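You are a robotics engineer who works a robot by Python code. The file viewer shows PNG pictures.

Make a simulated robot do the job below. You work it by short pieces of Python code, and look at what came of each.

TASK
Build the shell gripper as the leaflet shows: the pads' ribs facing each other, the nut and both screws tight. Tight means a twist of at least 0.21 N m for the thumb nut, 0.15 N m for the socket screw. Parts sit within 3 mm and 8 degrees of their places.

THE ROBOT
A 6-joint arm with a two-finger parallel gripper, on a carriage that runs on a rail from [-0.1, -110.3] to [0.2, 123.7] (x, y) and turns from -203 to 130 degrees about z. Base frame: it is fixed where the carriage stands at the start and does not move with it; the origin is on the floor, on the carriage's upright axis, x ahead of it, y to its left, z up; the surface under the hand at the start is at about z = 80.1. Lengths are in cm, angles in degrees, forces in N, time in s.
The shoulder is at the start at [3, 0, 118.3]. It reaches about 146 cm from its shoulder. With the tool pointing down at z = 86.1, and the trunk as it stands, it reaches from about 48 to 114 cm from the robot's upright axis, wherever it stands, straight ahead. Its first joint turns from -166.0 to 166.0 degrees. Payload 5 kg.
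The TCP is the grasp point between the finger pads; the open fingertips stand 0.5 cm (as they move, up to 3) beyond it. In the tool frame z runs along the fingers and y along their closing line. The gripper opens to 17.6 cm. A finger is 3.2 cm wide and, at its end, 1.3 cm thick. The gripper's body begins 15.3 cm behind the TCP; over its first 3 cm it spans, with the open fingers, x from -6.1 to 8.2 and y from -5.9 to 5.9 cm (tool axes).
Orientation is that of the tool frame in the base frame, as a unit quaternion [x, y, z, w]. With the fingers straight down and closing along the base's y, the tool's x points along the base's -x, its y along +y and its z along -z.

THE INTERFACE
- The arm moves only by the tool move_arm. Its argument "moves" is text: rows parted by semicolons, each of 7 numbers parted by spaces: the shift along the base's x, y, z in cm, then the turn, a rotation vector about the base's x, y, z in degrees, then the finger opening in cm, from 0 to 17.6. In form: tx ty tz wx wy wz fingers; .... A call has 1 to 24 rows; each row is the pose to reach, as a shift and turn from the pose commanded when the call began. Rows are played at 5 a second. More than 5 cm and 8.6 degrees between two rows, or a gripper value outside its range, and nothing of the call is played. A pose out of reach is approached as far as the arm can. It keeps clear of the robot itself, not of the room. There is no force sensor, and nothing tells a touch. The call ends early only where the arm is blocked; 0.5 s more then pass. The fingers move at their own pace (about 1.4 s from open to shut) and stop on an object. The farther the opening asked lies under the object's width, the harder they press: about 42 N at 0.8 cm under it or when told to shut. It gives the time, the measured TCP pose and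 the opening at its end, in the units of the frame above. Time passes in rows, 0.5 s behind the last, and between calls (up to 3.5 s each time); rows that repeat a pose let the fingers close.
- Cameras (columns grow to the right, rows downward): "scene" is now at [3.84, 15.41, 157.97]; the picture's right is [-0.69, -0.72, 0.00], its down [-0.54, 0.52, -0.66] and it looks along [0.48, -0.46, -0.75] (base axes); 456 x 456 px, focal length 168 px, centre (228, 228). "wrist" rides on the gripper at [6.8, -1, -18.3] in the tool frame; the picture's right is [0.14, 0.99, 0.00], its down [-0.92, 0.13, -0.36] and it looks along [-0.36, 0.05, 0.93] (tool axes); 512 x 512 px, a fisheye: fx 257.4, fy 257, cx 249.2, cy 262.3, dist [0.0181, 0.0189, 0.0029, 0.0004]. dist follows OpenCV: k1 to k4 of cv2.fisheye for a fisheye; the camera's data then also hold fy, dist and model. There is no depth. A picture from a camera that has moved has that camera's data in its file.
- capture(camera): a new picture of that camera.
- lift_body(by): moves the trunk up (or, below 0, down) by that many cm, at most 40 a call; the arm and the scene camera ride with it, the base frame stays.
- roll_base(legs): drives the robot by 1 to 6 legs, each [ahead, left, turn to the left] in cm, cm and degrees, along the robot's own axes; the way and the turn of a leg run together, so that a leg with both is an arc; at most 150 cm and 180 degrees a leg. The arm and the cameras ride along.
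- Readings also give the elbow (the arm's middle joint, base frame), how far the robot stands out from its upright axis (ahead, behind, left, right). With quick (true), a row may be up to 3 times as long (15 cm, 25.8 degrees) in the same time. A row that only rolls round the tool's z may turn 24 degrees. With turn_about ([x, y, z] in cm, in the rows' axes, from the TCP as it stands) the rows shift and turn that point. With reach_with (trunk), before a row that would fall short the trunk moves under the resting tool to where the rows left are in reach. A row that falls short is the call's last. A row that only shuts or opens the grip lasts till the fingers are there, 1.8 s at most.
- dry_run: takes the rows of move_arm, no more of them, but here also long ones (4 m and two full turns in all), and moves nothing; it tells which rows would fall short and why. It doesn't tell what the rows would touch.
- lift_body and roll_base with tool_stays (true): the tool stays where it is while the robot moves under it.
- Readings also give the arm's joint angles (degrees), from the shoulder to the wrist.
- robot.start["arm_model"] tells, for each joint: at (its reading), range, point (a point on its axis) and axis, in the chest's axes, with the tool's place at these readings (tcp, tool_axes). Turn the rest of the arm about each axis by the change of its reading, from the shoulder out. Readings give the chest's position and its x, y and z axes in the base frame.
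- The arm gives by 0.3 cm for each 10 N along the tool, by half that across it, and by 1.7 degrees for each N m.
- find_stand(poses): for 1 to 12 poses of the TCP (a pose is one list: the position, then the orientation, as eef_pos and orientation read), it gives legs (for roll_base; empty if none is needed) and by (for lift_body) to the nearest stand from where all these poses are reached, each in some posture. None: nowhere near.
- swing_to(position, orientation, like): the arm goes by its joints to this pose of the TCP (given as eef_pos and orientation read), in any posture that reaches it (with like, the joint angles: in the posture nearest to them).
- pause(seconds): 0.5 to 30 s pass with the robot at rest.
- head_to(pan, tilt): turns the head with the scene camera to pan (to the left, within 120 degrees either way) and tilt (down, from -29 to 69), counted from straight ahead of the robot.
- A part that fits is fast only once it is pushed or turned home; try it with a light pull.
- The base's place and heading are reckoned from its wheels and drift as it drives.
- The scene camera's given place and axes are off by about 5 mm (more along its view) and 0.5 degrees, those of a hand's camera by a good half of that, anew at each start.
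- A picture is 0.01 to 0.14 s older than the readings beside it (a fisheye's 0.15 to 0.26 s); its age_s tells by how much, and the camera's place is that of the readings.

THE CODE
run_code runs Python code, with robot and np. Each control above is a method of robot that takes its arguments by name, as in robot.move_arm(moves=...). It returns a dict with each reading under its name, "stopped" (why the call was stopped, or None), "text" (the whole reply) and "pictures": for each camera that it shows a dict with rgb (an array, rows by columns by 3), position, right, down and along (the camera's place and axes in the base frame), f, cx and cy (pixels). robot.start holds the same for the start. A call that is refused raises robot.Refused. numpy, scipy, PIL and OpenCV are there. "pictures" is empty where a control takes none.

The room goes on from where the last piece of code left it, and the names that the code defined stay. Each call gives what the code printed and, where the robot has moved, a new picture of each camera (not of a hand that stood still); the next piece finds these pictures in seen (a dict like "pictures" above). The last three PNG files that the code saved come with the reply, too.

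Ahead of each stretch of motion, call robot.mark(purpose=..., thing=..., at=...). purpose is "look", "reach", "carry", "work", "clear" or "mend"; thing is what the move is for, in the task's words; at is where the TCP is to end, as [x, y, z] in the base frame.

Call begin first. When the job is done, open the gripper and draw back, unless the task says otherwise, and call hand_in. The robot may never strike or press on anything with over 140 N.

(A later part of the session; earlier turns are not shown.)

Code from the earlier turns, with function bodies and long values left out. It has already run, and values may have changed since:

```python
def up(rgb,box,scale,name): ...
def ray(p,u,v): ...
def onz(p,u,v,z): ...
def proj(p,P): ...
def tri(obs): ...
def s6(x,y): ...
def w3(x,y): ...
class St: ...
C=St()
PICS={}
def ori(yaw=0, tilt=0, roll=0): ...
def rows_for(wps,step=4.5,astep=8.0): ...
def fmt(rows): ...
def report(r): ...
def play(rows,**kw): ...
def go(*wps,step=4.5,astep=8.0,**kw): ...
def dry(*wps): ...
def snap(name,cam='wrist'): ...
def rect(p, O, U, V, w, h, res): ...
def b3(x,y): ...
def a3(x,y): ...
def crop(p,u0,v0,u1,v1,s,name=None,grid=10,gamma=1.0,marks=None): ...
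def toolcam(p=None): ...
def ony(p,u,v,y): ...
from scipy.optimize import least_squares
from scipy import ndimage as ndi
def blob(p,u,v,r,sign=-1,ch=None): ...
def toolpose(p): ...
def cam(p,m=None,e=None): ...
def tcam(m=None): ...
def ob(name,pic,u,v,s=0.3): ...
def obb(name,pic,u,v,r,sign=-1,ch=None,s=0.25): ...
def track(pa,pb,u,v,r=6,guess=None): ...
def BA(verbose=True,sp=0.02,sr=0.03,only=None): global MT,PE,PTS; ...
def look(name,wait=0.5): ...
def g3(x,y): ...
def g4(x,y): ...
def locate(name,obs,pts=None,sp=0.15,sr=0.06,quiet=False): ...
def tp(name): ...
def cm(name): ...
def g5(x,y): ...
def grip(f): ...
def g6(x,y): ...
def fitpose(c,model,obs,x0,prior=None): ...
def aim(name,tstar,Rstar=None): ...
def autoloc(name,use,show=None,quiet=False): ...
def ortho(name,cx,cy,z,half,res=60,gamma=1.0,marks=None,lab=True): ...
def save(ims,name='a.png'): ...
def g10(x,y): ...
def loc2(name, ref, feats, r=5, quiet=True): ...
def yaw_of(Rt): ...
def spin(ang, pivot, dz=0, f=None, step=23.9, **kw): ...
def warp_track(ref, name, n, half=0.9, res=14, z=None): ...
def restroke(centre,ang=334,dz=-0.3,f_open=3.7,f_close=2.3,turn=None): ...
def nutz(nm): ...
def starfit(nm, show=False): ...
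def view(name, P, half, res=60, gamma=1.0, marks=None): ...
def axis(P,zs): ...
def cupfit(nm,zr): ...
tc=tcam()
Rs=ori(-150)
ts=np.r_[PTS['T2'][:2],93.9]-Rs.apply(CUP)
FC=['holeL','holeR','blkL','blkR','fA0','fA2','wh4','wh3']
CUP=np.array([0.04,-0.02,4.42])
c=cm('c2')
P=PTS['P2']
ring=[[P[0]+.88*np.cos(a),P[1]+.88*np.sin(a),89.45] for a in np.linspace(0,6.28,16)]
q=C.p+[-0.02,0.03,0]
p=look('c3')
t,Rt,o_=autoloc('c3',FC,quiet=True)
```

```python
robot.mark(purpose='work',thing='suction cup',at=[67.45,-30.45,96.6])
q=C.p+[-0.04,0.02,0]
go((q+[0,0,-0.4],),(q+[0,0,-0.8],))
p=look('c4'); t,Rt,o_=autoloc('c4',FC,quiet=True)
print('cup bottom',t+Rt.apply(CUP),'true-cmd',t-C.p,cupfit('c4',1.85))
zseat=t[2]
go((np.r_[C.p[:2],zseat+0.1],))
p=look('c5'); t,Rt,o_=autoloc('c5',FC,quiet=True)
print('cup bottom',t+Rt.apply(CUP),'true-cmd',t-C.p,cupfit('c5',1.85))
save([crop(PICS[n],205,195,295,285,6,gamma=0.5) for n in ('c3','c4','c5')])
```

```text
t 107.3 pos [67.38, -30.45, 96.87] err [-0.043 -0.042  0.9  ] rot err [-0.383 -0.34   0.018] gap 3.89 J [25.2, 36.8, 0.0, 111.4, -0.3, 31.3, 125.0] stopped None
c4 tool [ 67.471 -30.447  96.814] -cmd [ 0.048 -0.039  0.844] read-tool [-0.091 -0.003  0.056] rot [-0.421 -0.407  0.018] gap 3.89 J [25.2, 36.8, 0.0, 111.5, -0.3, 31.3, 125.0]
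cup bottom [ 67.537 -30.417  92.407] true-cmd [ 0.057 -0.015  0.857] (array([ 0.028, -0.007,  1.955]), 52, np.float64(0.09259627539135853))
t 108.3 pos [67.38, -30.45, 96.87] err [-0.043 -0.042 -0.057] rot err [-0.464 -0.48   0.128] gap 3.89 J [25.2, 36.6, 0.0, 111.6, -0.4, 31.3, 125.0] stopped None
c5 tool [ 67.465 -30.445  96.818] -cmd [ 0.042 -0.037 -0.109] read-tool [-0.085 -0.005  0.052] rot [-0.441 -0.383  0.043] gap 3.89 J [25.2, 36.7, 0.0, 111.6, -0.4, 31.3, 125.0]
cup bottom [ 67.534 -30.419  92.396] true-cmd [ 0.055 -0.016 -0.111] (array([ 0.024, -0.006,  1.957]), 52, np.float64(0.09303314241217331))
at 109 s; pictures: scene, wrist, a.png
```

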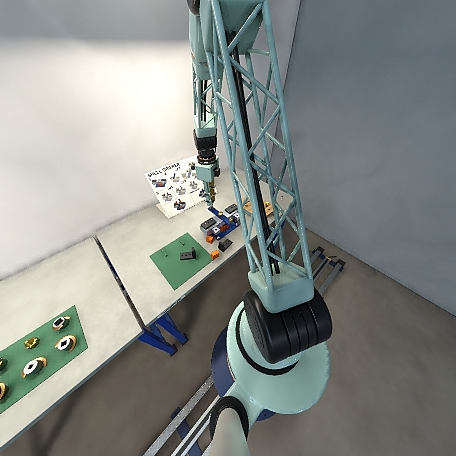

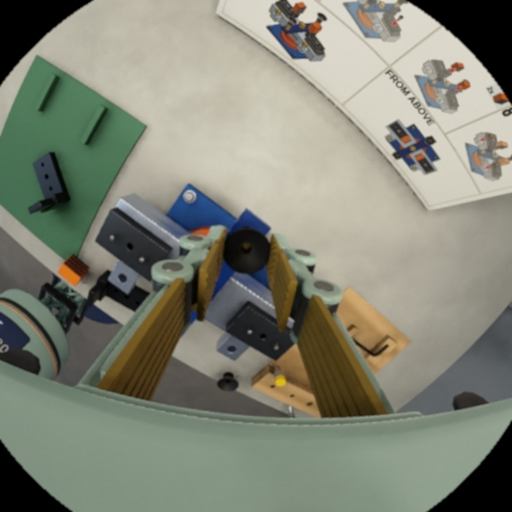

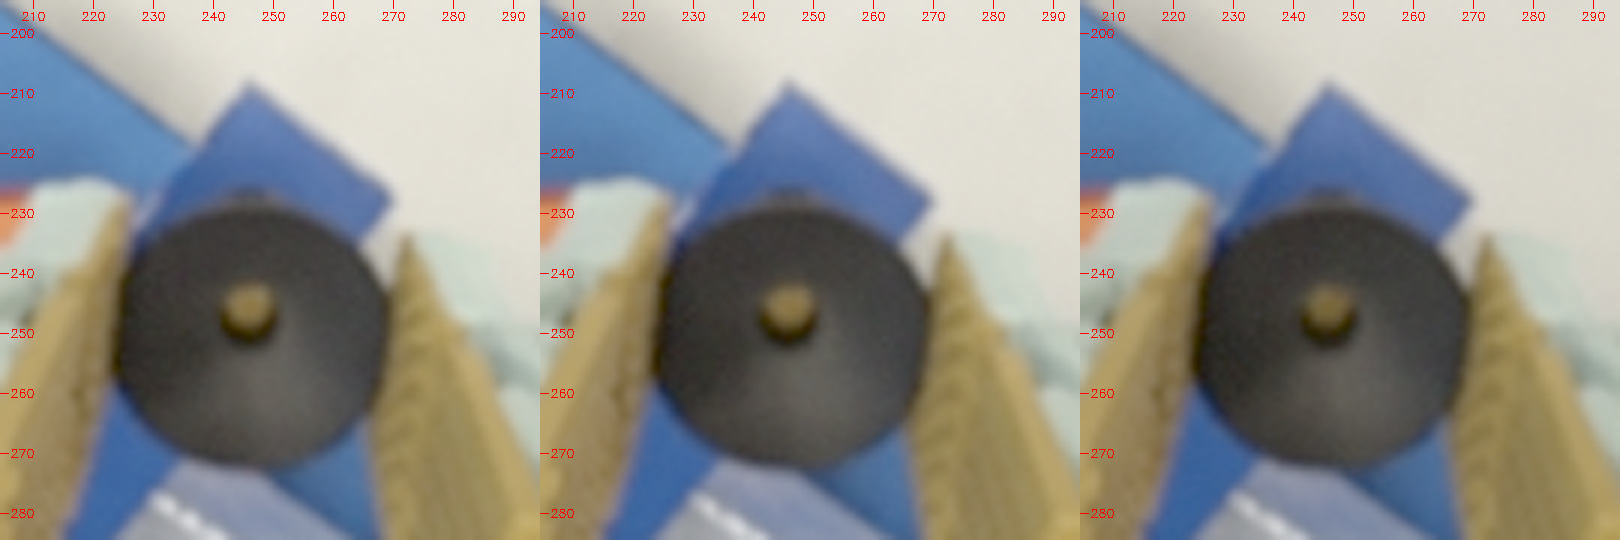

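```python
go((C.p+[0,0,0.17],))
p=look('c6'); t,Rt,o_=autoloc('c6',FC,quiet=True)
print('cup bottom',t+Rt.apply(CUP),'true-cmd',t-C.p,cupfit('c6',1.85))
save([crop(PICS[n],205,195,295,285,6,gamma=0.5) for n in ('c5','c6')])
```

```text
t 109.3 pos [67.36, -30.5, 97.17] err [-0.063 -0.092  0.073] rot err [-0.081 -0.14   0.018] gap 3.89 J [25.3, 36.6, 0.0, 111.1, 0.0, 32.3, 124.6] stopped None
c6 tool [ 67.529 -30.449  97.107] -cmd [ 0.106 -0.041  0.011] read-tool [-0.149  0.039  0.033] rot [ 0.081 -0.07  -0.17 ] gap 3.89 J [25.4, 36.6, 0.0, 111.1, 0.1, 32.3, 124.6]
cup bottom [ 67.502 -30.438  92.706] true-cmd [ 0.047 -0.074  0.029] (array([0.028, 0.002, 1.956]), 52, np.float64(0.09771927996021233))
at 110 s; pictures: scene, wrist, a.png
```

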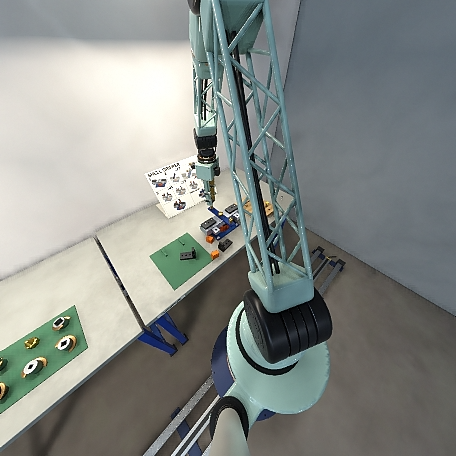

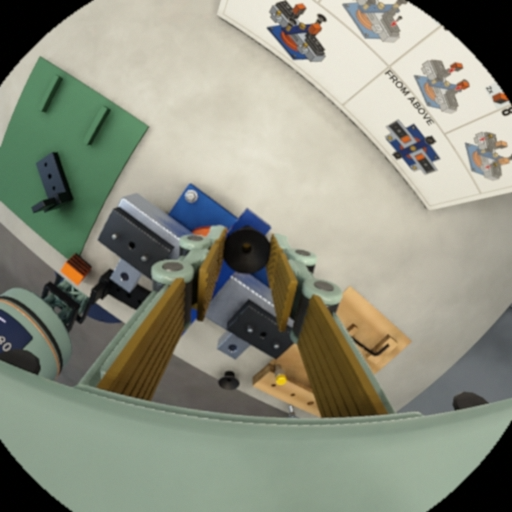

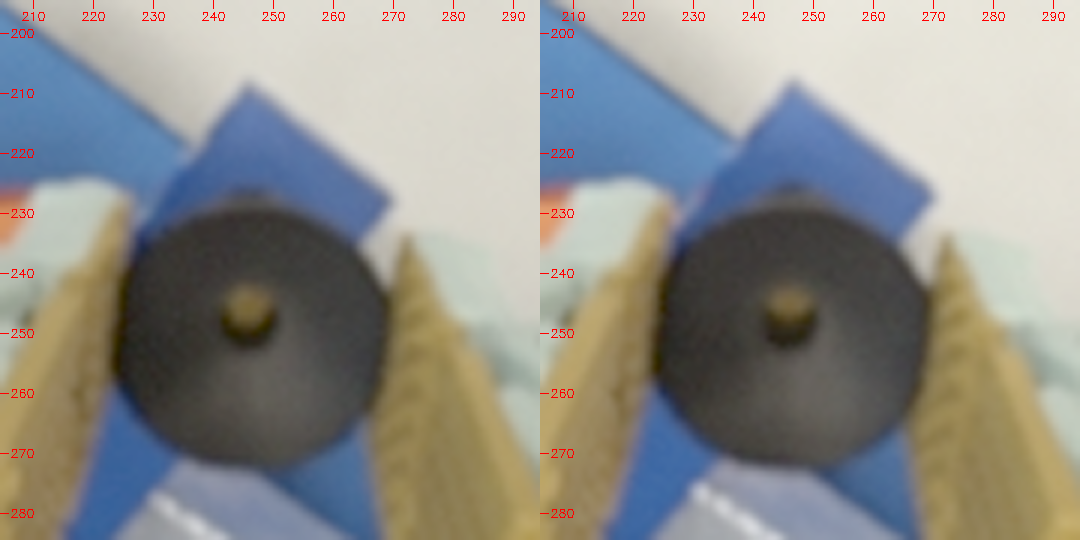

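```python
robot.mark(purpose='mend',thing='suction cup',at=[67.45,-30.45,96.8])
q=C.p+[-0.03,0.03,0]
go((q+[0,0,-0.5],),(q+[0,0,-1.2],),(q+[0,0,-1.2],))
p=look('c7'); t,Rt,o_=autoloc('c7',FC,quiet=True)
print('cup bottom',t+Rt.apply(CUP),'true-cmd',t-C.p,cupfit('c7',1.85))
go((np.r_[C.p[:2],t[2]+0.08],))
p=look('c8'); t,Rt,o_=autoloc('c8',FC,quiet=True)
print('cup bottom',t+Rt.apply(CUP),'true-cmd',t-C.p,cupfit('c8',1.85))
save([crop(PICS[n],205,195,295,285,6,gamma=0.5) for n in ('c6','c7','c8')])
```

```text
t 110.5 pos [67.53, -30.52, 96.8] err [ 0.137 -0.142  0.903] rot err [-0.192 -0.17   0.018] gap 3.89 J [25.3, 36.9, 0.0, 111.2, -0.1, 31.7, 124.7] stopped None
c7 tool [ 67.415 -30.567  96.725] -cmd [ 0.021 -0.189  0.828] read-tool [0.115 0.047 0.075] rot [-0.135 -0.159 -0.075] gap 3.89 J [25.3, 36.9, 0.0, 111.2, 0.0, 31.8, 124.7]
cup bottom [ 67.518 -30.412  92.358] true-cmd [ 0.086 -0.063  0.881] (array([ 0.023, -0.   ,  1.953]), 52, np.float64(0.08457654085698281))
t 111.5 pos [67.51, -30.5, 96.85] err [ 0.117 -0.122 -0.008] rot err [-0.192 -0.17   0.018] gap 3.89 J [25.3, 36.7, 0.0, 111.4, -0.1, 31.7, 124.7] stopped None
c8 tool [ 67.463 -30.468  96.846] -cmd [ 0.069 -0.09  -0.012] read-tool [-0.003  0.058  0.014] rot [-0.053 -0.19  -0.103] gap 3.89 J [25.3, 36.7, 0.0, 111.3, 0.0, 31.8, 124.7]
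cup bottom [ 67.483 -30.4    92.432] true-cmd [ 0.049 -0.055 -0.007] (array([ 0.028, -0.003,  1.957]), 52, np.float64(0.07433601482206417))
at 112 s; pictures: scene, wrist, a.png
```

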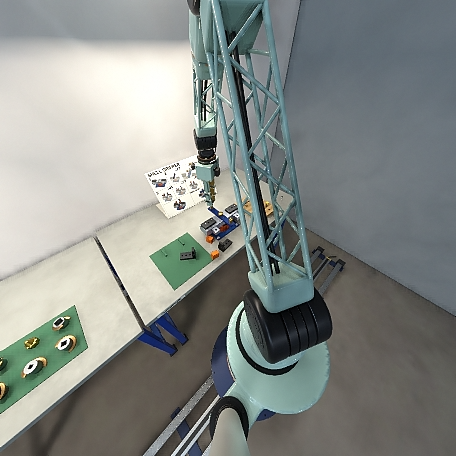

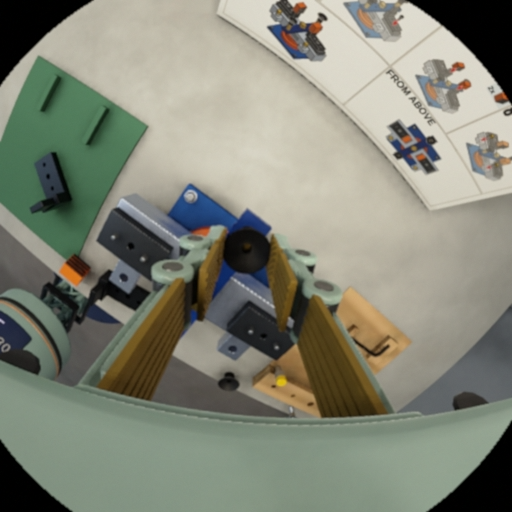

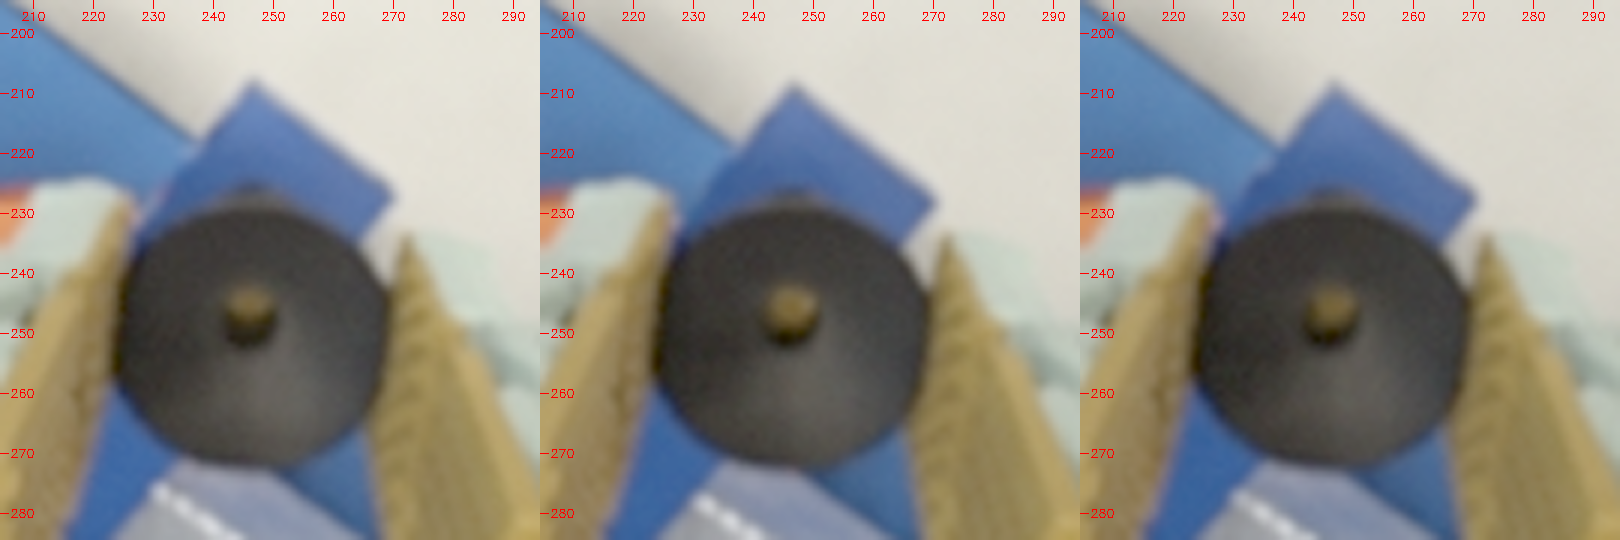

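```python
FT=['holeL','holeR','blkL','blkR','fA0','fA2','wh4','wh3','matc','boltL','plateL','pinLi','pinLo','pinRo','pinRi','boardb','leafnut','leafR','matd','cupB']
for nm in ('c3','c5','c6','c7','c8'):
    t,Rt=loc2(nm,'c4',FT); print(nm,t+Rt.apply(CUP),np.degrees((Rt*C.R.inv()).as_rotvec()))
t,Rt=tp('c4'); print('c4',t+Rt.apply(CUP))
for nm in ('c3','c4','c5','c6','c7','c8'):
    im=PICS[nm]['rgb'].astype(float); f=(im[...,0]-im[...,2])[238:256,240:253]
    f=np.clip(f-8,0,None); vv,uu=np.mgrid[238:256,240:253]
    print(nm,round((f*uu).sum()/f.sum(),2),round((f*vv).sum()/f.sum(),2),round(f.sum()), im[242:254,245:248,0].mean(1).round())
```

```text
c3 [ 67.549 -30.419  92.426] [-0.293 -0.322 -0.039]
c5 [ 67.518 -30.41   92.385] [-0.43  -0.401  0.041]
c6 [ 67.532 -30.405  92.737] [ 0.039 -0.085 -0.076]
c7 [ 67.516 -30.404  92.366] [-0.135 -0.199 -0.065]
c8 [ 67.464 -30.379  92.416] [-0.104 -0.195 -0.068]
c4 [ 67.537 -30.417  92.407]
c3 246.11 245.63 1748 [40. 63. 77. 79. 78. 71. 53. 30. 14.  8. 11. 20.]
c4 246.19 245.69 1617 [36. 55. 71. 75. 75. 68. 51. 30. 13.  7.  9. 19.]
c5 246.01 245.68 1046 [32. 45. 55. 58. 56. 51. 37. 22. 11.  7.  8. 18.]
c6 246.2 245.28 781 [32. 44. 53. 58. 52. 37. 23. 14.  9.  7.  9. 19.]
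c7 246.63 245.84 1309 [32. 47. 58. 60. 59. 55. 43. 26. 11.  5.  8. 17.]
c8 246.71 245.76 874 [28. 36. 45. 50. 51. 45. 34. 21.  9.  6.  8. 15.]
at 112 s; pictures: none, as the robot has not moved
```

```python
def rel(nm,ref,F,pt):
    t,Rt=loc2(nm,ref,F); print(nm,'part',t+Rt.apply(pt),'true-cmd',t-C.p,'rot',np.degrees((Rt*C.R.inv()).as_rotvec())); return t
z0=96.82; q=C.p+[-0.03,-0.02,0]
go((np.r_[q[:2],z0-0.7],),(np.r_[q[:2],z0-1.35],),(np.r_[q[:2],z0-1.35],))
look('c9'); t=rel('c9','c4',FT,CUP); print(cupfit('c9',1.85))
go((np.r_[q[:2],t[2]+0.16],))
look('c10'); t=rel('c10','c4',FT,CUP); print(cupfit('c10',1.85))
save([crop(PICS[n],205,195,295,285,6,gamma=0.5) for n in ('c8','c9','c10')])
```

```text
t 112.7 pos [67.46, -30.47, 96.83] err [ 0.097 -0.072  1.36 ] rot err [-0.162 -0.281  0.018] gap 3.89 J [25.3, 36.9, 0.0, 111.4, -0.1, 31.4, 124.8] stopped None
c9 tool [ 67.504 -30.539  96.75 ] -cmd [ 0.14  -0.141  1.28 ] read-tool [-0.044  0.069  0.08 ] rot [-0.197 -0.369 -0.05 ] gap 3.89 J [25.3, 36.8, 0.0, 111.4, -0.1, 31.4, 124.8]
c9 part [ 67.545 -30.382  92.411] true-cmd [ 0.126 -0.002  1.361] rot [-0.249 -0.403 -0.052]
(array([0.02 , 0.002, 1.955]), 52, np.float64(0.08579289351849254))
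t 113.9 pos [67.53, -30.45, 96.83] err [ 0.167 -0.052 -0.161] rot err [-0.14   0.081  0.018] gap 3.89 J [25.2, 36.8, 0.0, 111.2, -0.2, 32.0, 125.0] stopped None
c10 tool [ 67.43  -30.437  96.841] -cmd [ 0.067 -0.038 -0.15 ] read-tool [ 0.07  -0.013  0.039] rot [-0.21  -0.157 -0.122] gap 3.89 J [25.3, 36.7, 0.0, 111.3, -0.1, 31.8, 124.8]
c10 part [ 67.517 -30.358  92.494] true-cmd [ 0.113  0.017 -0.077] rot [-0.184 -0.206 -0.059]
(array([ 0.026, -0.003,  1.957]), 52, np.float64(0.07421101403056536))
at 114 s; pictures: scene, wrist, a.png
```

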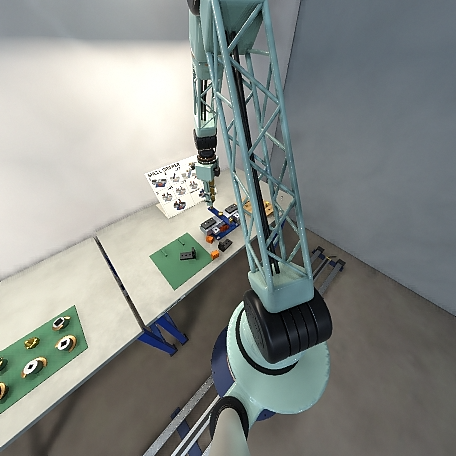

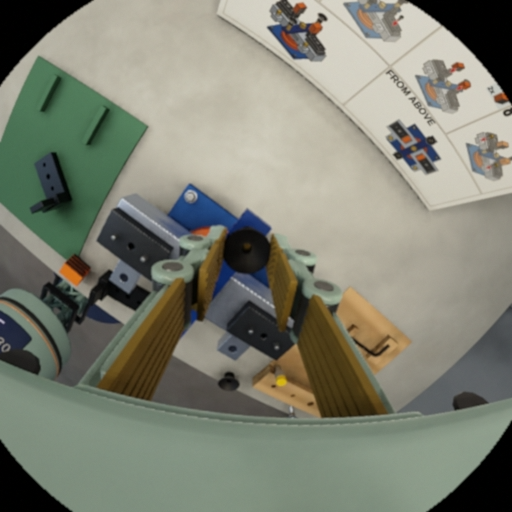

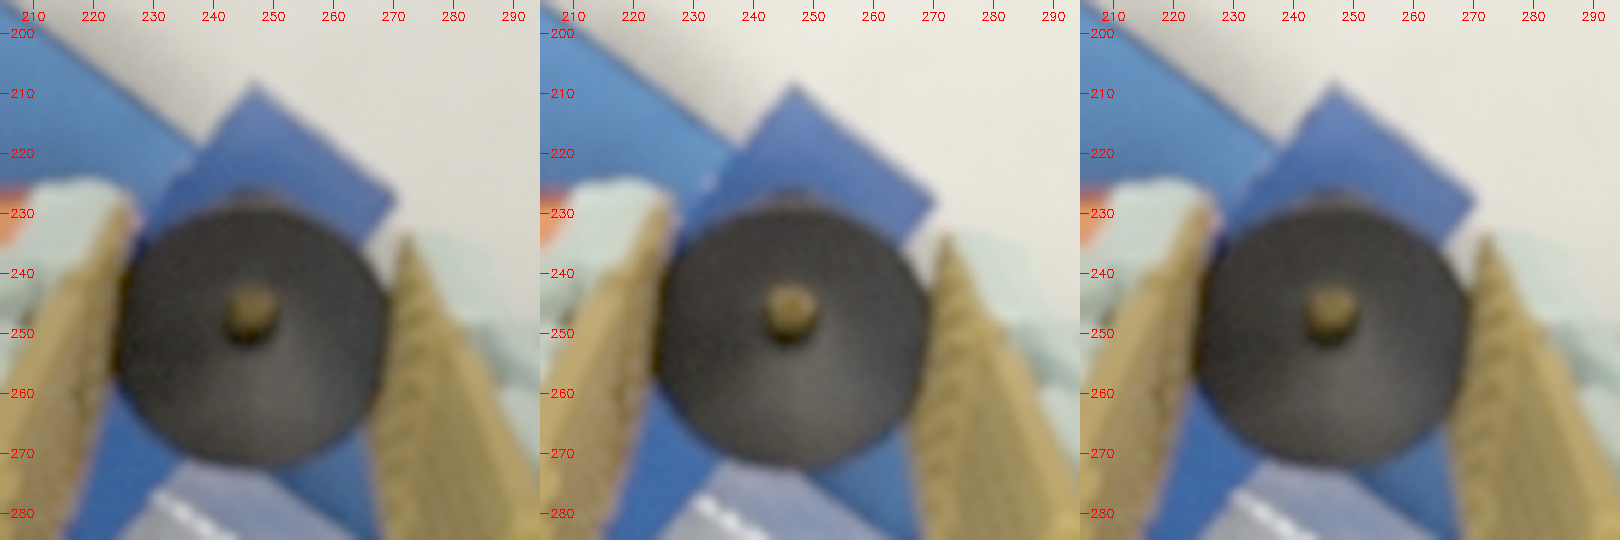

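```python
robot.mark(purpose='clear',thing='suction cup',at=[67.45,-30.4,99.3])
go((C.p+[0,0,-0.25],None,5.2))
robot.mark(purpose='reach',thing='suction cup',at=[41.92,-45.9,84.25])
go(([67.3,-30.5,99.3],ori(-146)),([55,-39,98],ori(-121)),([44,-44.8,94.5],ori(-102)),([41.95,-45.85,88],ori(-95),None,3.5))
p=look('d0')
crop(p,0,60,512,400,3,'a.png',grid=20,marks=[proj(cam(p),PTS[n]) for n in ('holeL','holeR','blkL','blkR','pinRi','pinRo','T1','T2','fB0','fB2','wh4','wh3','wh2','cupB','plugA','keyD','board','scrA')])
```

```text
t 115.0 pos [67.49, -30.43, 96.8] err [ 0.127 -0.032  0.059] rot err [-0.051 -0.251  0.018] gap 5.18 J [25.3, 36.8, 0.0, 111.3, -0.1, 31.7, 124.8] stopped None
t 117.5 pos [41.84, -45.96, 87.94] err [-0.11 -0.11 -0.06] rot err [ 0.155 -0.169 -0.106] gap 5.18 J [50.0, 39.3, 0.0, 127.0, 1.4, 13.7, 43.7] stopped None
d0 tool [ 41.69  -45.909  87.923] -cmd [-0.26  -0.059 -0.077] read-tool [ 0.12  -0.061 -0.013] rot [-0.025  0.006  0.066] gap 5.18 J [49.9, 39.3, 0.0, 127.0, 0.2, 13.8, 44.9]
at 118 s; pictures: scene, wrist, a.png
```

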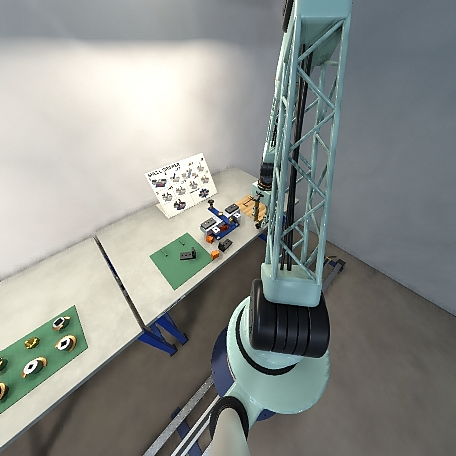

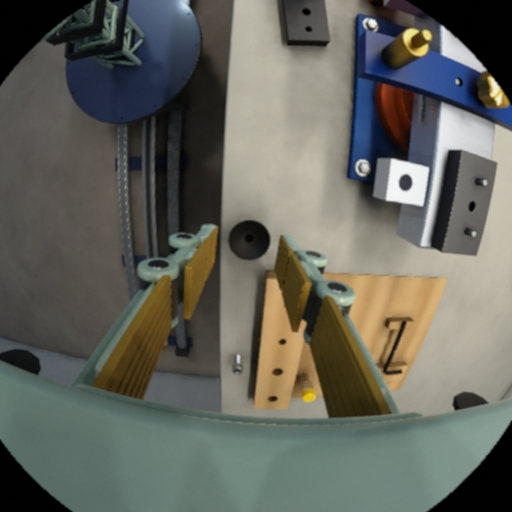

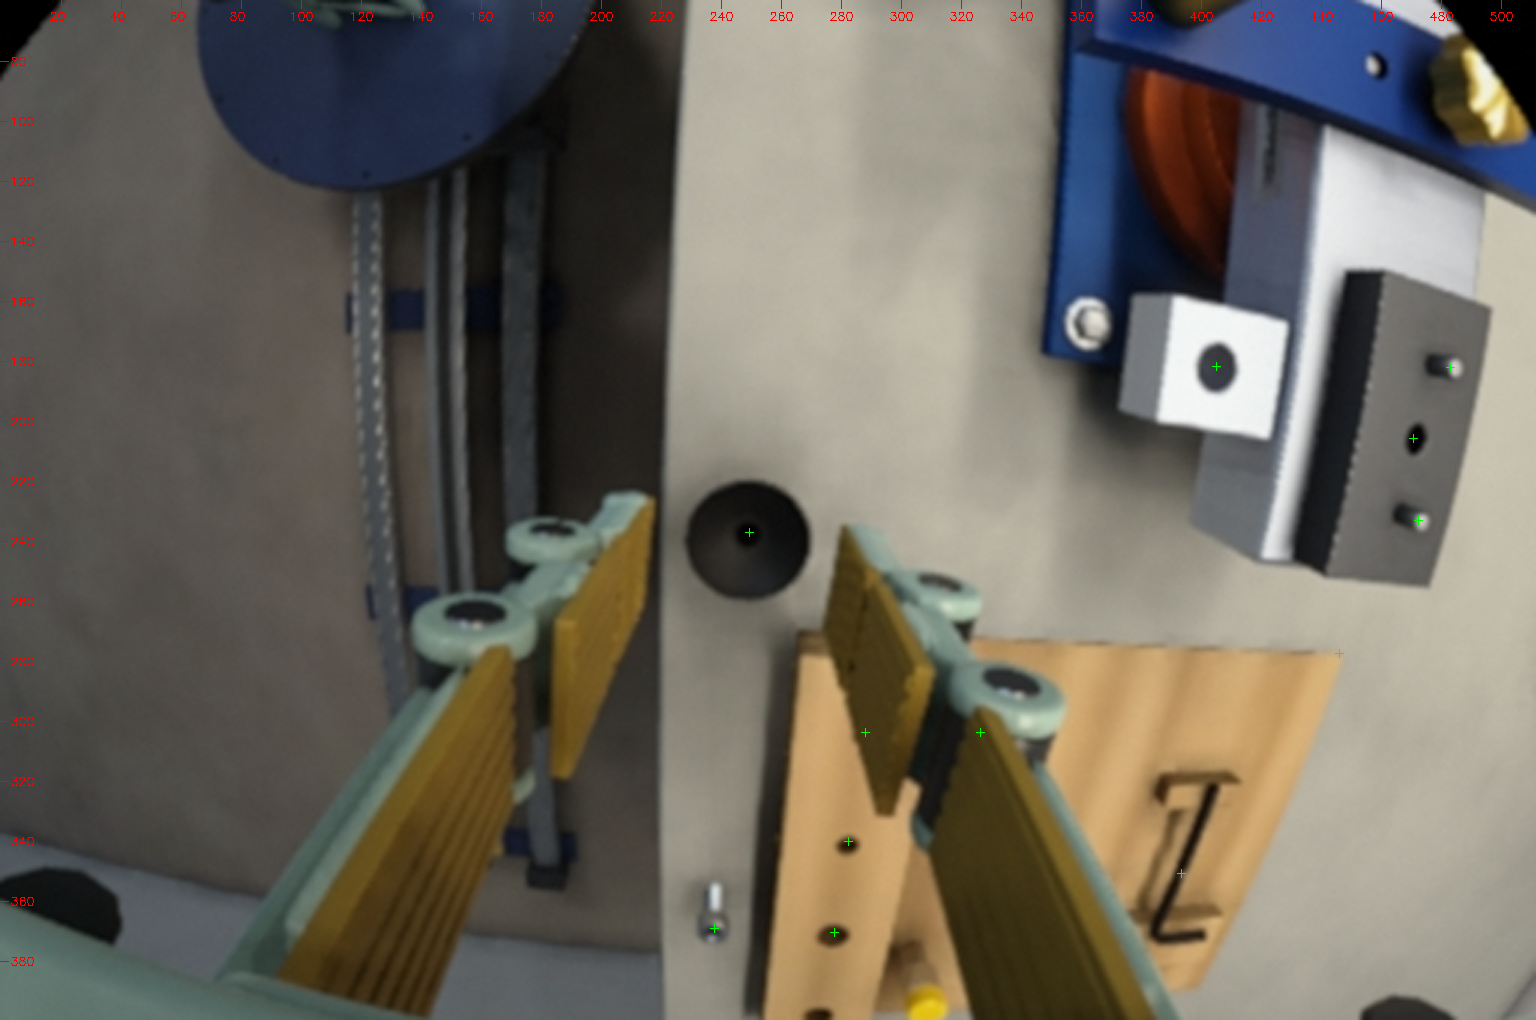

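```python
FD=['holeR','blkR','wh3','wh2','fB2','fB0']
t,Rt,o_=autoloc('d0',FD); print(t-C.p)
q=aim('d0',np.r_[PTS['cupB'][:2],84.25])[0]
go((q+[-0.06,0,0],None,4.9,2.0))
grip(3.0)
p=look('d1')
t,Rt,o_=autoloc('d1',FD); print(t-C.p, Rt.inv().apply(PTS['cupB']-t))
zr=t[2]-(PTS['cupB'][2]+0.785); print(zr,cupfit('d1',zr))
BODY=(PTS['holeL'][:2]+PTS['holeR'][:2])/2
save([crop(p,205,205,295,295,6,gamma=0.6,marks=[proj(cm('d1'),PTS['cupB'])]),view('d0',[*BODY,90.2],3,90,0.8,[[BODY[0]+1.45*np.cos(a),BODY[1]+1.45*np.sin(a),z] for a in np.radians([170,200,230,260]) for z in (89.48,91.1)])])
```

```text
d0 e [ 0.032  0.066 -0.137  0.095  0.005 -0.061] tool [ 41.722 -45.843  87.786] res {'holeR': [-0.3, 0.3], 'blkR': [-0.1, 0.0], 'wh3': [0.1, -0.1], 'wh2': [0.0, -0.1], 'fB2': [0.2, -0.2], 'fB0': [0.1, -0.3]}
[-0.228  0.007 -0.214]
t 119.0 pos [41.96, -46.04, 84.47] err [-0.13  -0.128  0.006] rot err [0.    0.    0.056] gap 4.94 J [49.8, 42.5, 0.0, 126.7, 0.2, 10.8, 45.0] stopped None
t 120.3 pos [41.93, -45.99, 84.45] err [-0.16  -0.078 -0.014] rot err [-0.077  0.084  0.056] gap 3.93 J [49.8, 42.5, 0.0, 126.8, 0.2, 10.7, 45.0] stopped None
d1 tool [ 41.87  -46.077  84.36 ] -cmd [-0.22  -0.165 -0.103] read-tool [0.06  0.087 0.09 ] rot [ 0.079  0.034 -0.117] gap 3.93 J [49.8, 42.5, 0.0, 126.8, 0.2, 10.7, 45.0]
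d1 e [ 0.083  0.143  0.032 -0.021 -0.001  0.034] tool [ 41.952 -45.934  84.392] res {'blkR': [-0.1, -0.1], 'wh3': [0.0, 0.1], 'wh2': [0.2, 0.1]}
[-0.138 -0.022 -0.071] [ 0.024 -0.031  2.734]
1.9491953559266335 (array([ 0.015, -0.016,  1.954]), 52, np.float64(0.008434886221136233))
at 121 s; pictures: scene, wrist, a.png
```

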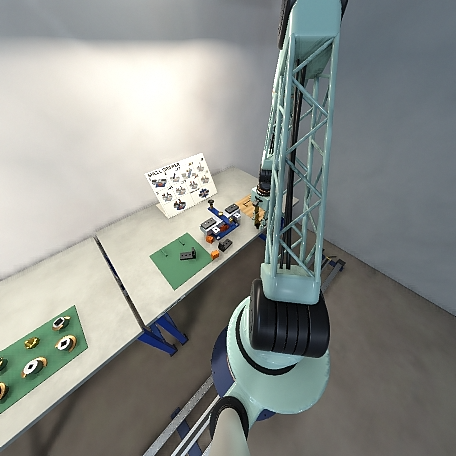

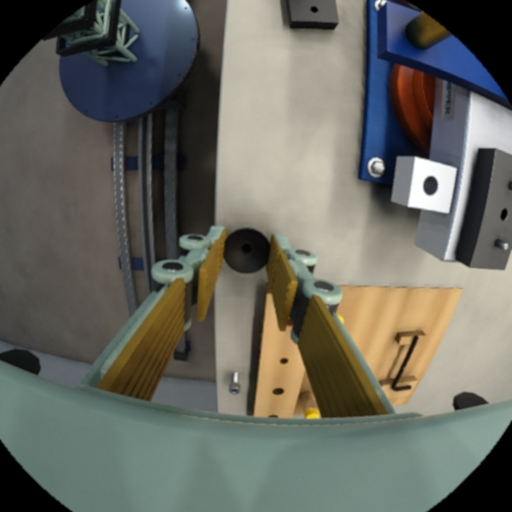

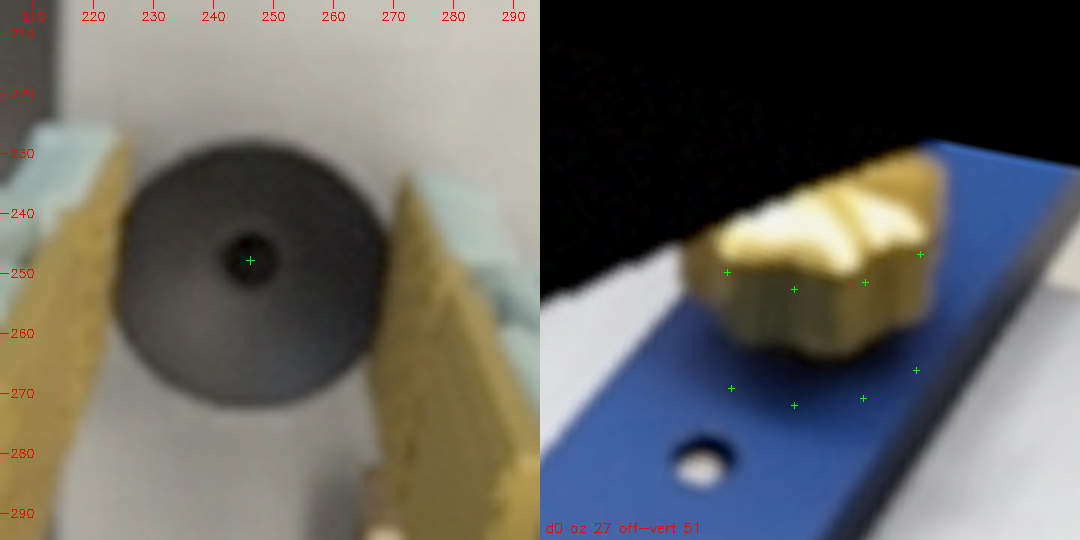

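```python
CUP=np.array([0.025,-0.02,4.52])
robot.mark(purpose='carry',thing='suction cup',at=[50.51,-30.36,96.9])
Rs=ori(-88); ts=np.r_[PTS['T1'][:2],94.0]-Rs.apply(CUP)
go((C.p+[0,0,4],),([43.5,-43,95.5],ori(-93)),([48,-35,99.6],ori(-90)),(ts+[0.05,-0.2,1.0],Rs),(ts+[0.1,0,0.05],))
p=look('d2')
FD=['holeL','holeR','blkR','fB0','fB1','fB2','fA0','fA2','wh4','wh3']
crop(p,0,0,512,400,3,'a.png',grid=20,marks=[proj(cam(p),PTS[n]) for n in FD+['blkL']])
```

```text
t 123.1 pos [50.84, -30.55, 98.72] err [ 0.202 -0.166  0.15 ] rot err [ 0.165 -0.159 -0.055] gap 3.93 J [32.6, 27.9, 0.0, 129.4, 0.2, 22.7, 55.2] stopped None
d2 tool [ 50.896 -30.502  98.663] -cmd [ 0.258 -0.118  0.093] read-tool [-0.036 -0.018  0.027] rot [-0.025 -0.013 -0.124] gap 3.93 J [32.6, 27.9, 0.0, 129.4, 0.0, 22.7, 55.5]
at 124 s; pictures: scene, wrist, a.png
```

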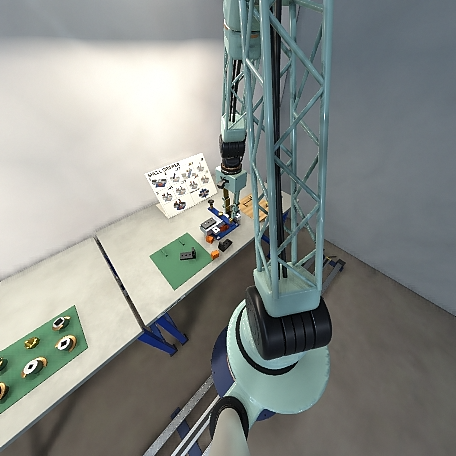

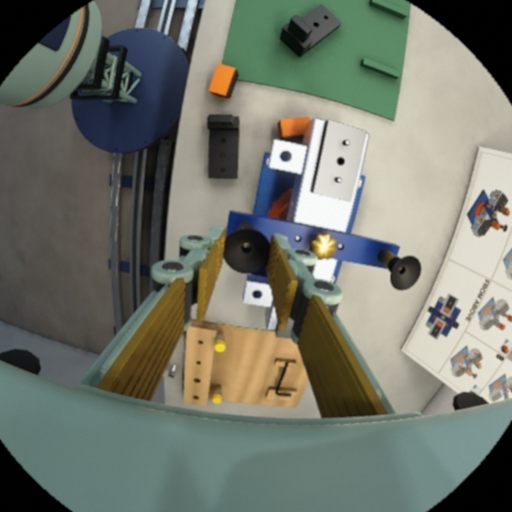

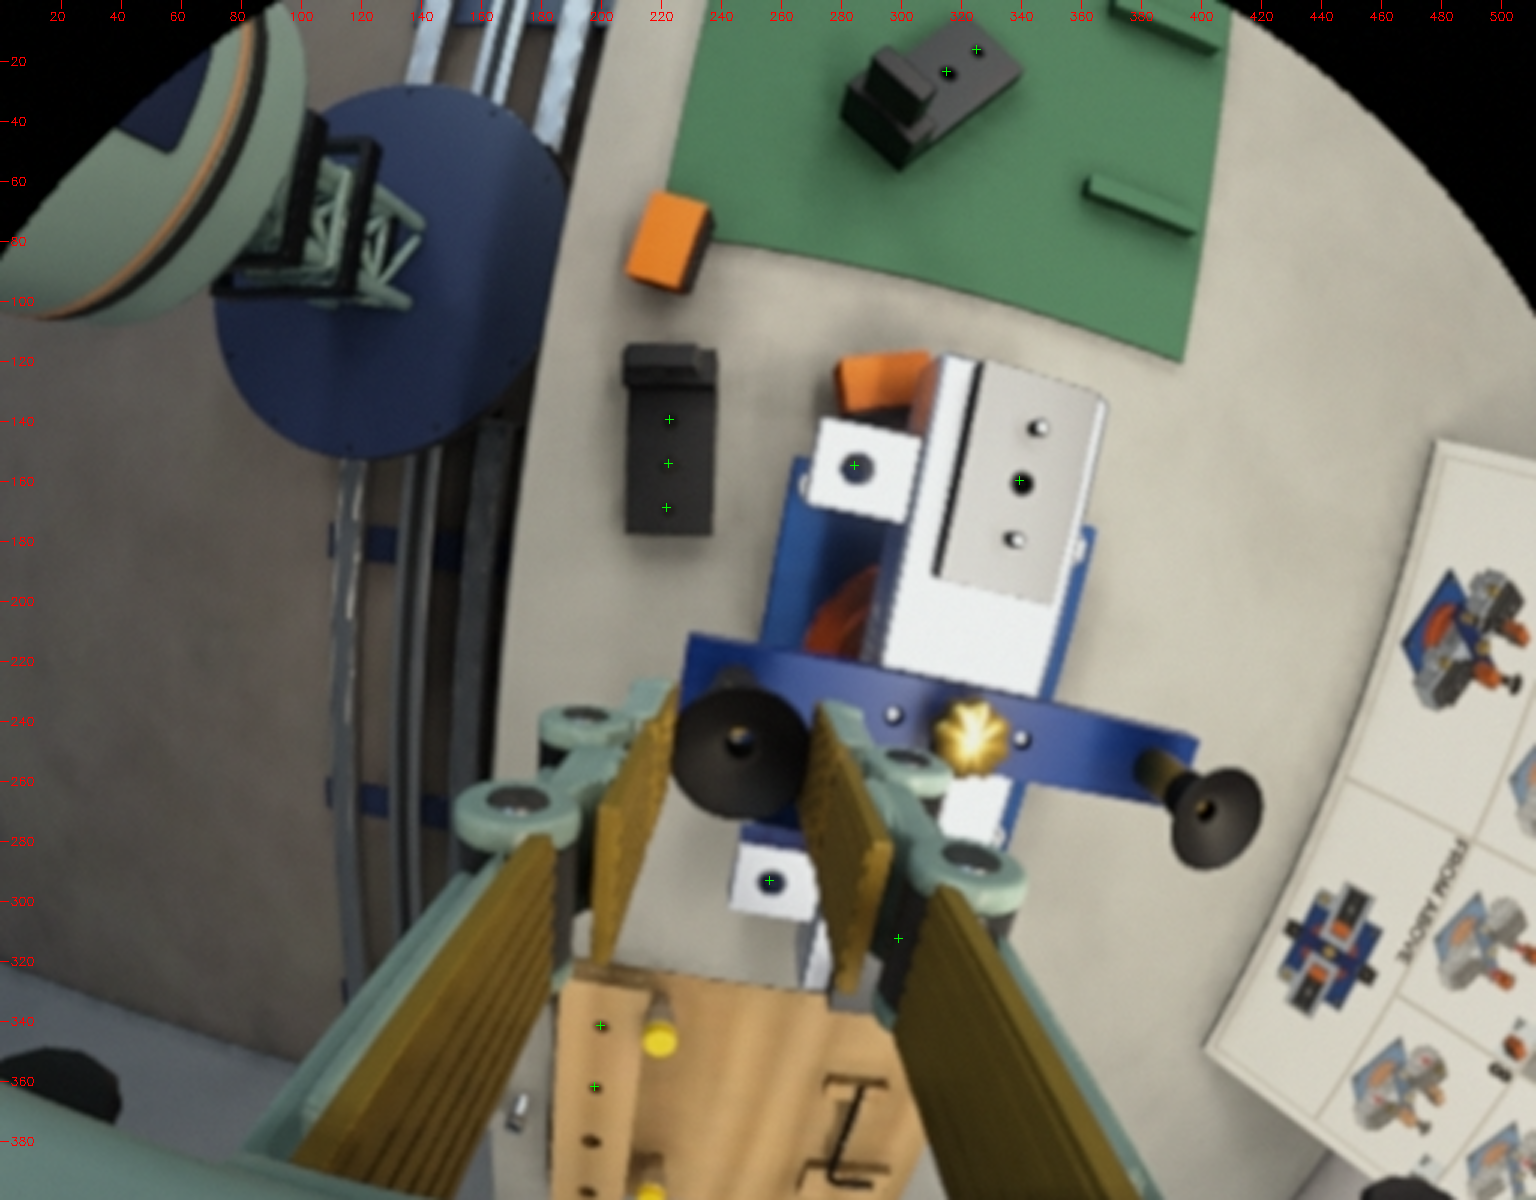

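```python
FD=['holeL','blkL','blkR','fA0','fA2','wh4','wh3','wh2']
t,Rt,o_=autoloc('d2',FD); print('cup',t+Rt.apply(CUP),'post',PTS['T1'],cupfit('d2',1.95))
d=np.r_[PTS['T1'][:2],93.62]-(t+Rt.apply(CUP))
go((C.p+d,))
look('d3'); t,Rt,o_=autoloc('d3',FD); print('cup',t+Rt.apply(CUP),'true-cmd',t-C.p)
c=cm('d3'); P=PTS['P1']
ring=[[P[0]+.88*np.cos(a),P[1]+.88*np.sin(a),89.47] for a in np.linspace(0,6.28,16)]
crop(PICS['d3'],205,195,295,285,7,'a.png',gamma=0.5,marks=[proj(c,x) for x in ring+[[P[0]-1.99,P[1]+1.6,89.47]]])
```

```text
d2 e [-0.132  0.118 -0.012  0.04  -0.008  0.014] tool [ 50.763 -30.384  98.652] res {'holeL': [-0.1, 0.0], 'blkL': [-0.1, 0.0], 'blkR': [-0.1, 0.0], 'fA0': [0.0, -0.1], 'fA2': [0.1, -0.1], 'wh4': [0.0, 0.1], 'wh3': [0.1, -0.1], 'wh2': [0.1, -0.1]}
cup [ 50.744 -30.358  94.132] post [ 50.517 -30.36   93.38 ] (array([0.003, 0.024, 1.944]), 49, np.float64(0.1316530541946428))
t 124.1 pos [50.53, -30.55, 98.02] err [ 0.12  -0.164 -0.038] rot err [ 0.162  0.003 -0.055] gap 3.93 J [32.7, 28.3, 0.0, 129.9, 0.1, 21.8, 55.2] stopped None
d3 tool [ 50.451 -30.426  98.088] -cmd [ 0.041 -0.041  0.029] read-tool [ 0.079 -0.114 -0.048] rot [-0.003  0.128 -0.208] gap 3.93 J [32.7, 28.3, 0.0, 129.9, 0.0, 21.8, 55.4]
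d3 e [ 0.039  0.094 -0.018  0.03  -0.014  0.076] tool [ 50.49  -30.333  98.07 ] res {'holeL': [-0.2, -0.1], 'blkL': [-0.1, 0.1], 'blkR': [-0.0, 0.0], 'fA0': [-0.0, -0.1], 'fA2': [0.0, -0.1], 'wh4': [0.2, 0.0], 'wh3': [0.1, 0.1], 'wh2': [0.2, -0.1]}
cup [ 50.46  -30.306  93.55 ] true-cmd [0.08  0.053 0.011]
at 125 s; pictures: scene, wrist, a.png
```

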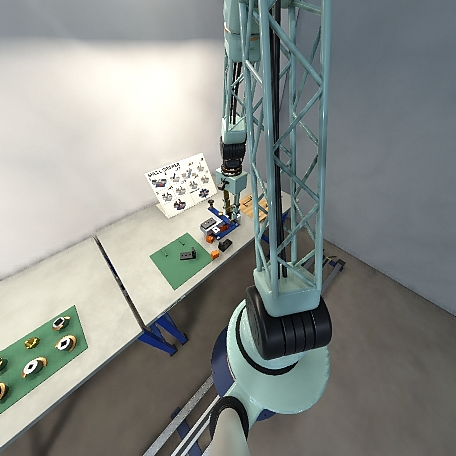

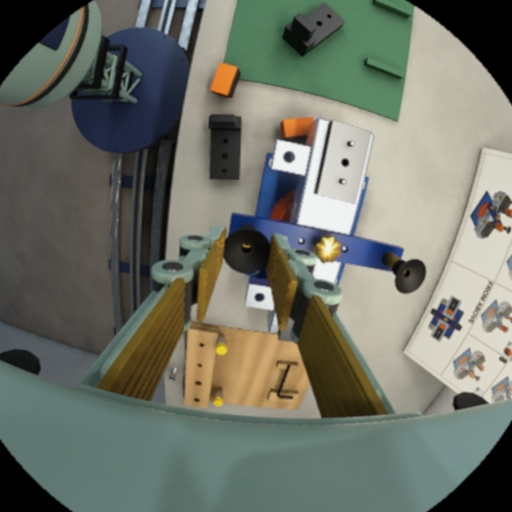

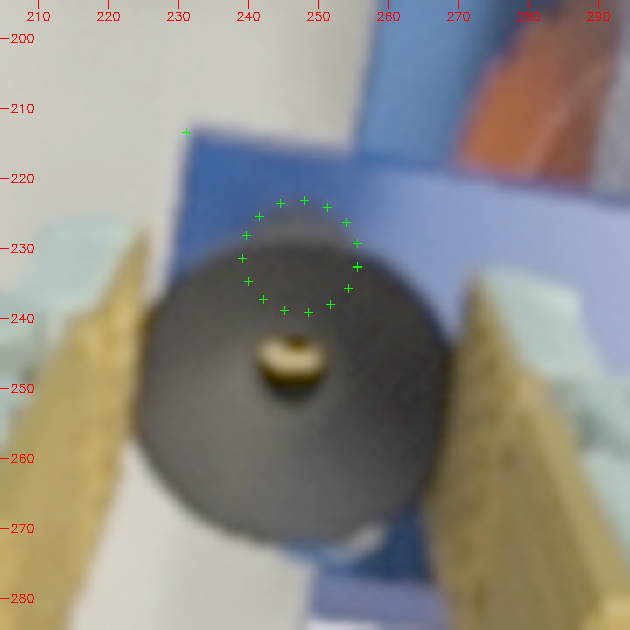

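```python
q=C.p+[0.04,-0.04,0]
go((q+[0,0,-0.35],),(q+[0,0,-0.9],),(q+[0,0,-1.45],))
look('d4'); t,Rt,o_=autoloc('d4',FD,quiet=True); print('cup',t+Rt.apply(CUP),'true-cmd',t-C.p)
if (t+Rt.apply(CUP))[2]<92.7:
    robot.mark(purpose='work',thing='suction cup',at=[50.5,-30.36,96.9])
    go((q+[0,0,-2.1],),(q+[0,0,-2.1],))
    look('d5'); t,Rt,o_=autoloc('d5',FD,quiet=True); print('cup',t+Rt.apply(CUP),'true-cmd',t-C.p)
    save([crop(PICS[n],205,195,295,285,6,gamma=0.5) for n in ('d4','d5')])
```

```text
t 125.5 pos [50.53, -30.45, 96.91] err [ 0.08  -0.024  0.302] rot err [ 0.     0.    -0.055] gap 3.93 J [32.7, 29.3, 0.0, 130.2, -0.1, 20.4, 55.6] stopped None
d4 tool [ 50.609 -30.381  96.852] -cmd [0.158 0.045 0.244] read-tool [-0.089 -0.079  0.058] rot [ 0.006 -0.137 -0.097] gap 3.93 J [32.7, 29.3, 0.0, 130.3, 0.2, 20.3, 55.1]
cup [ 50.474 -30.366  92.401] true-cmd [0.034 0.037 0.312]
t 126.4 pos [50.52, -30.45, 96.91] err [ 0.07  -0.024  0.952] rot err [-0.162 -0.003 -0.055] gap 3.93 J [32.7, 29.4, 0.0, 130.2, -0.2, 20.2, 55.5] stopped None
d5 tool [ 50.578 -30.44   96.771] -cmd [ 0.128 -0.014  0.812] read-tool [-0.048  0.     0.139] rot [-0.243 -0.096 -0.072] gap 3.93 J [32.6, 29.4, 0.0, 130.2, -0.5, 20.2, 56.0]
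cup [ 50.504 -30.337  92.356] true-cmd [0.066 0.074 0.917]
at 127 s; pictures: scene, wrist, a.png
```

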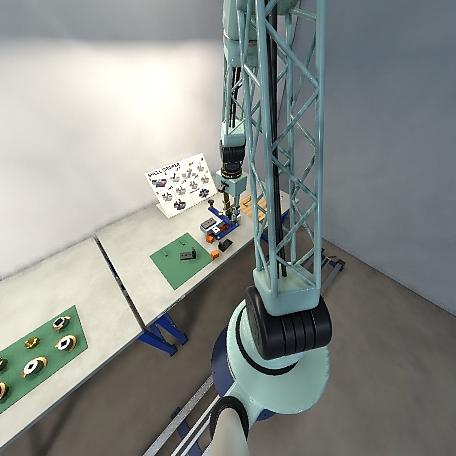

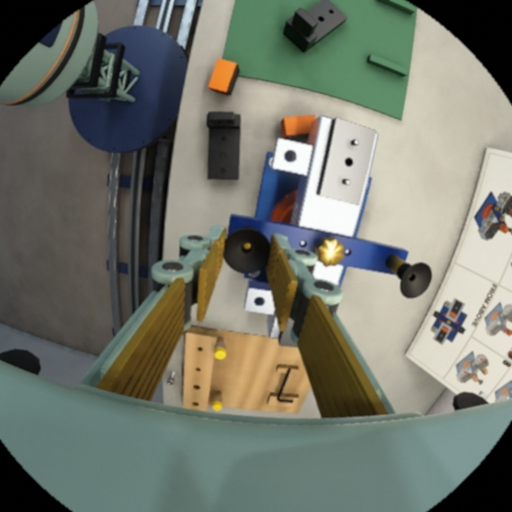

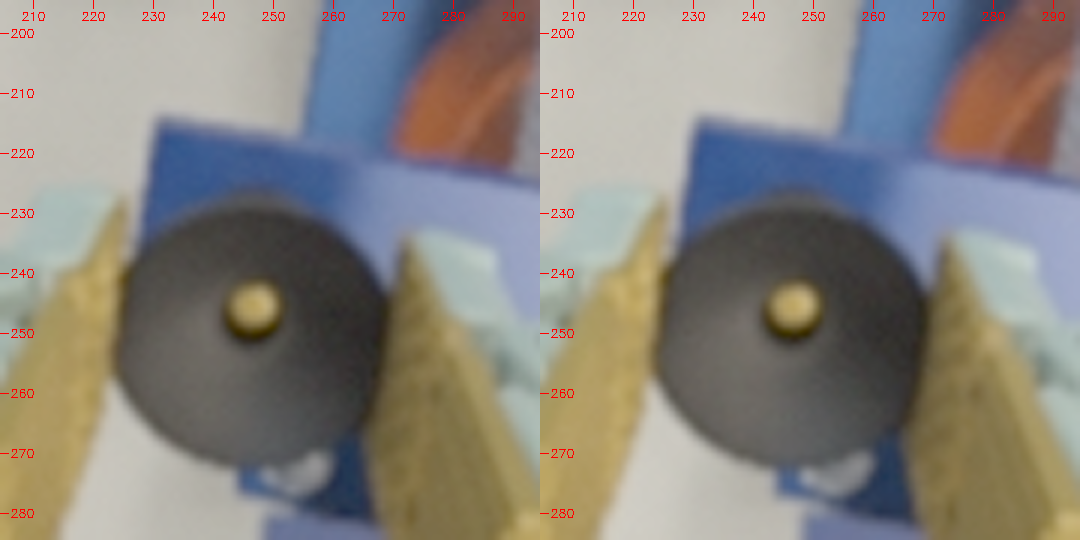

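```python
B0=PTS['fB0']; eB=PTS['fB1']-PTS['fB2']; print('B',B0,np.degrees(np.arctan2(eB[1],eB[0])),np.linalg.norm(eB))
A0=PTS['fA0']; eA=PTS['fA1']-PTS['fA2']; print('A',A0,np.degrees(np.arctan2(eA[1],eA[0])),np.linalg.norm(eA))
print([PTS[k] for k in ('pinRo','pinRi','pinLi','pinLo','holeR','holeL')])
save([[view(n,B0+[-0.3,2,1.5],6,42,0.5) for n in ('w9','w11','d5')],[view(n,A0+[-1.2,-1.6,1.5],6,42,0.5) for n in ('w4','c3','d5')]])
```

```text
B [ 46.072 -22.789  81.253] 97.66548360928647 4.0015317802790635
A [54.99  -1.571 81.617] -126.03196375593609 3.9727458712491783
[array([ 58.916, -41.546,  90.764]), array([ 58.915, -37.55 ,  90.718]), array([ 58.928, -23.126,  90.76 ]), array([ 58.948, -19.124,  90.773]), array([ 58.925, -39.542,  89.908]), array([ 58.947, -21.113,  89.907])]
at 127 s; pictures: a.png
```

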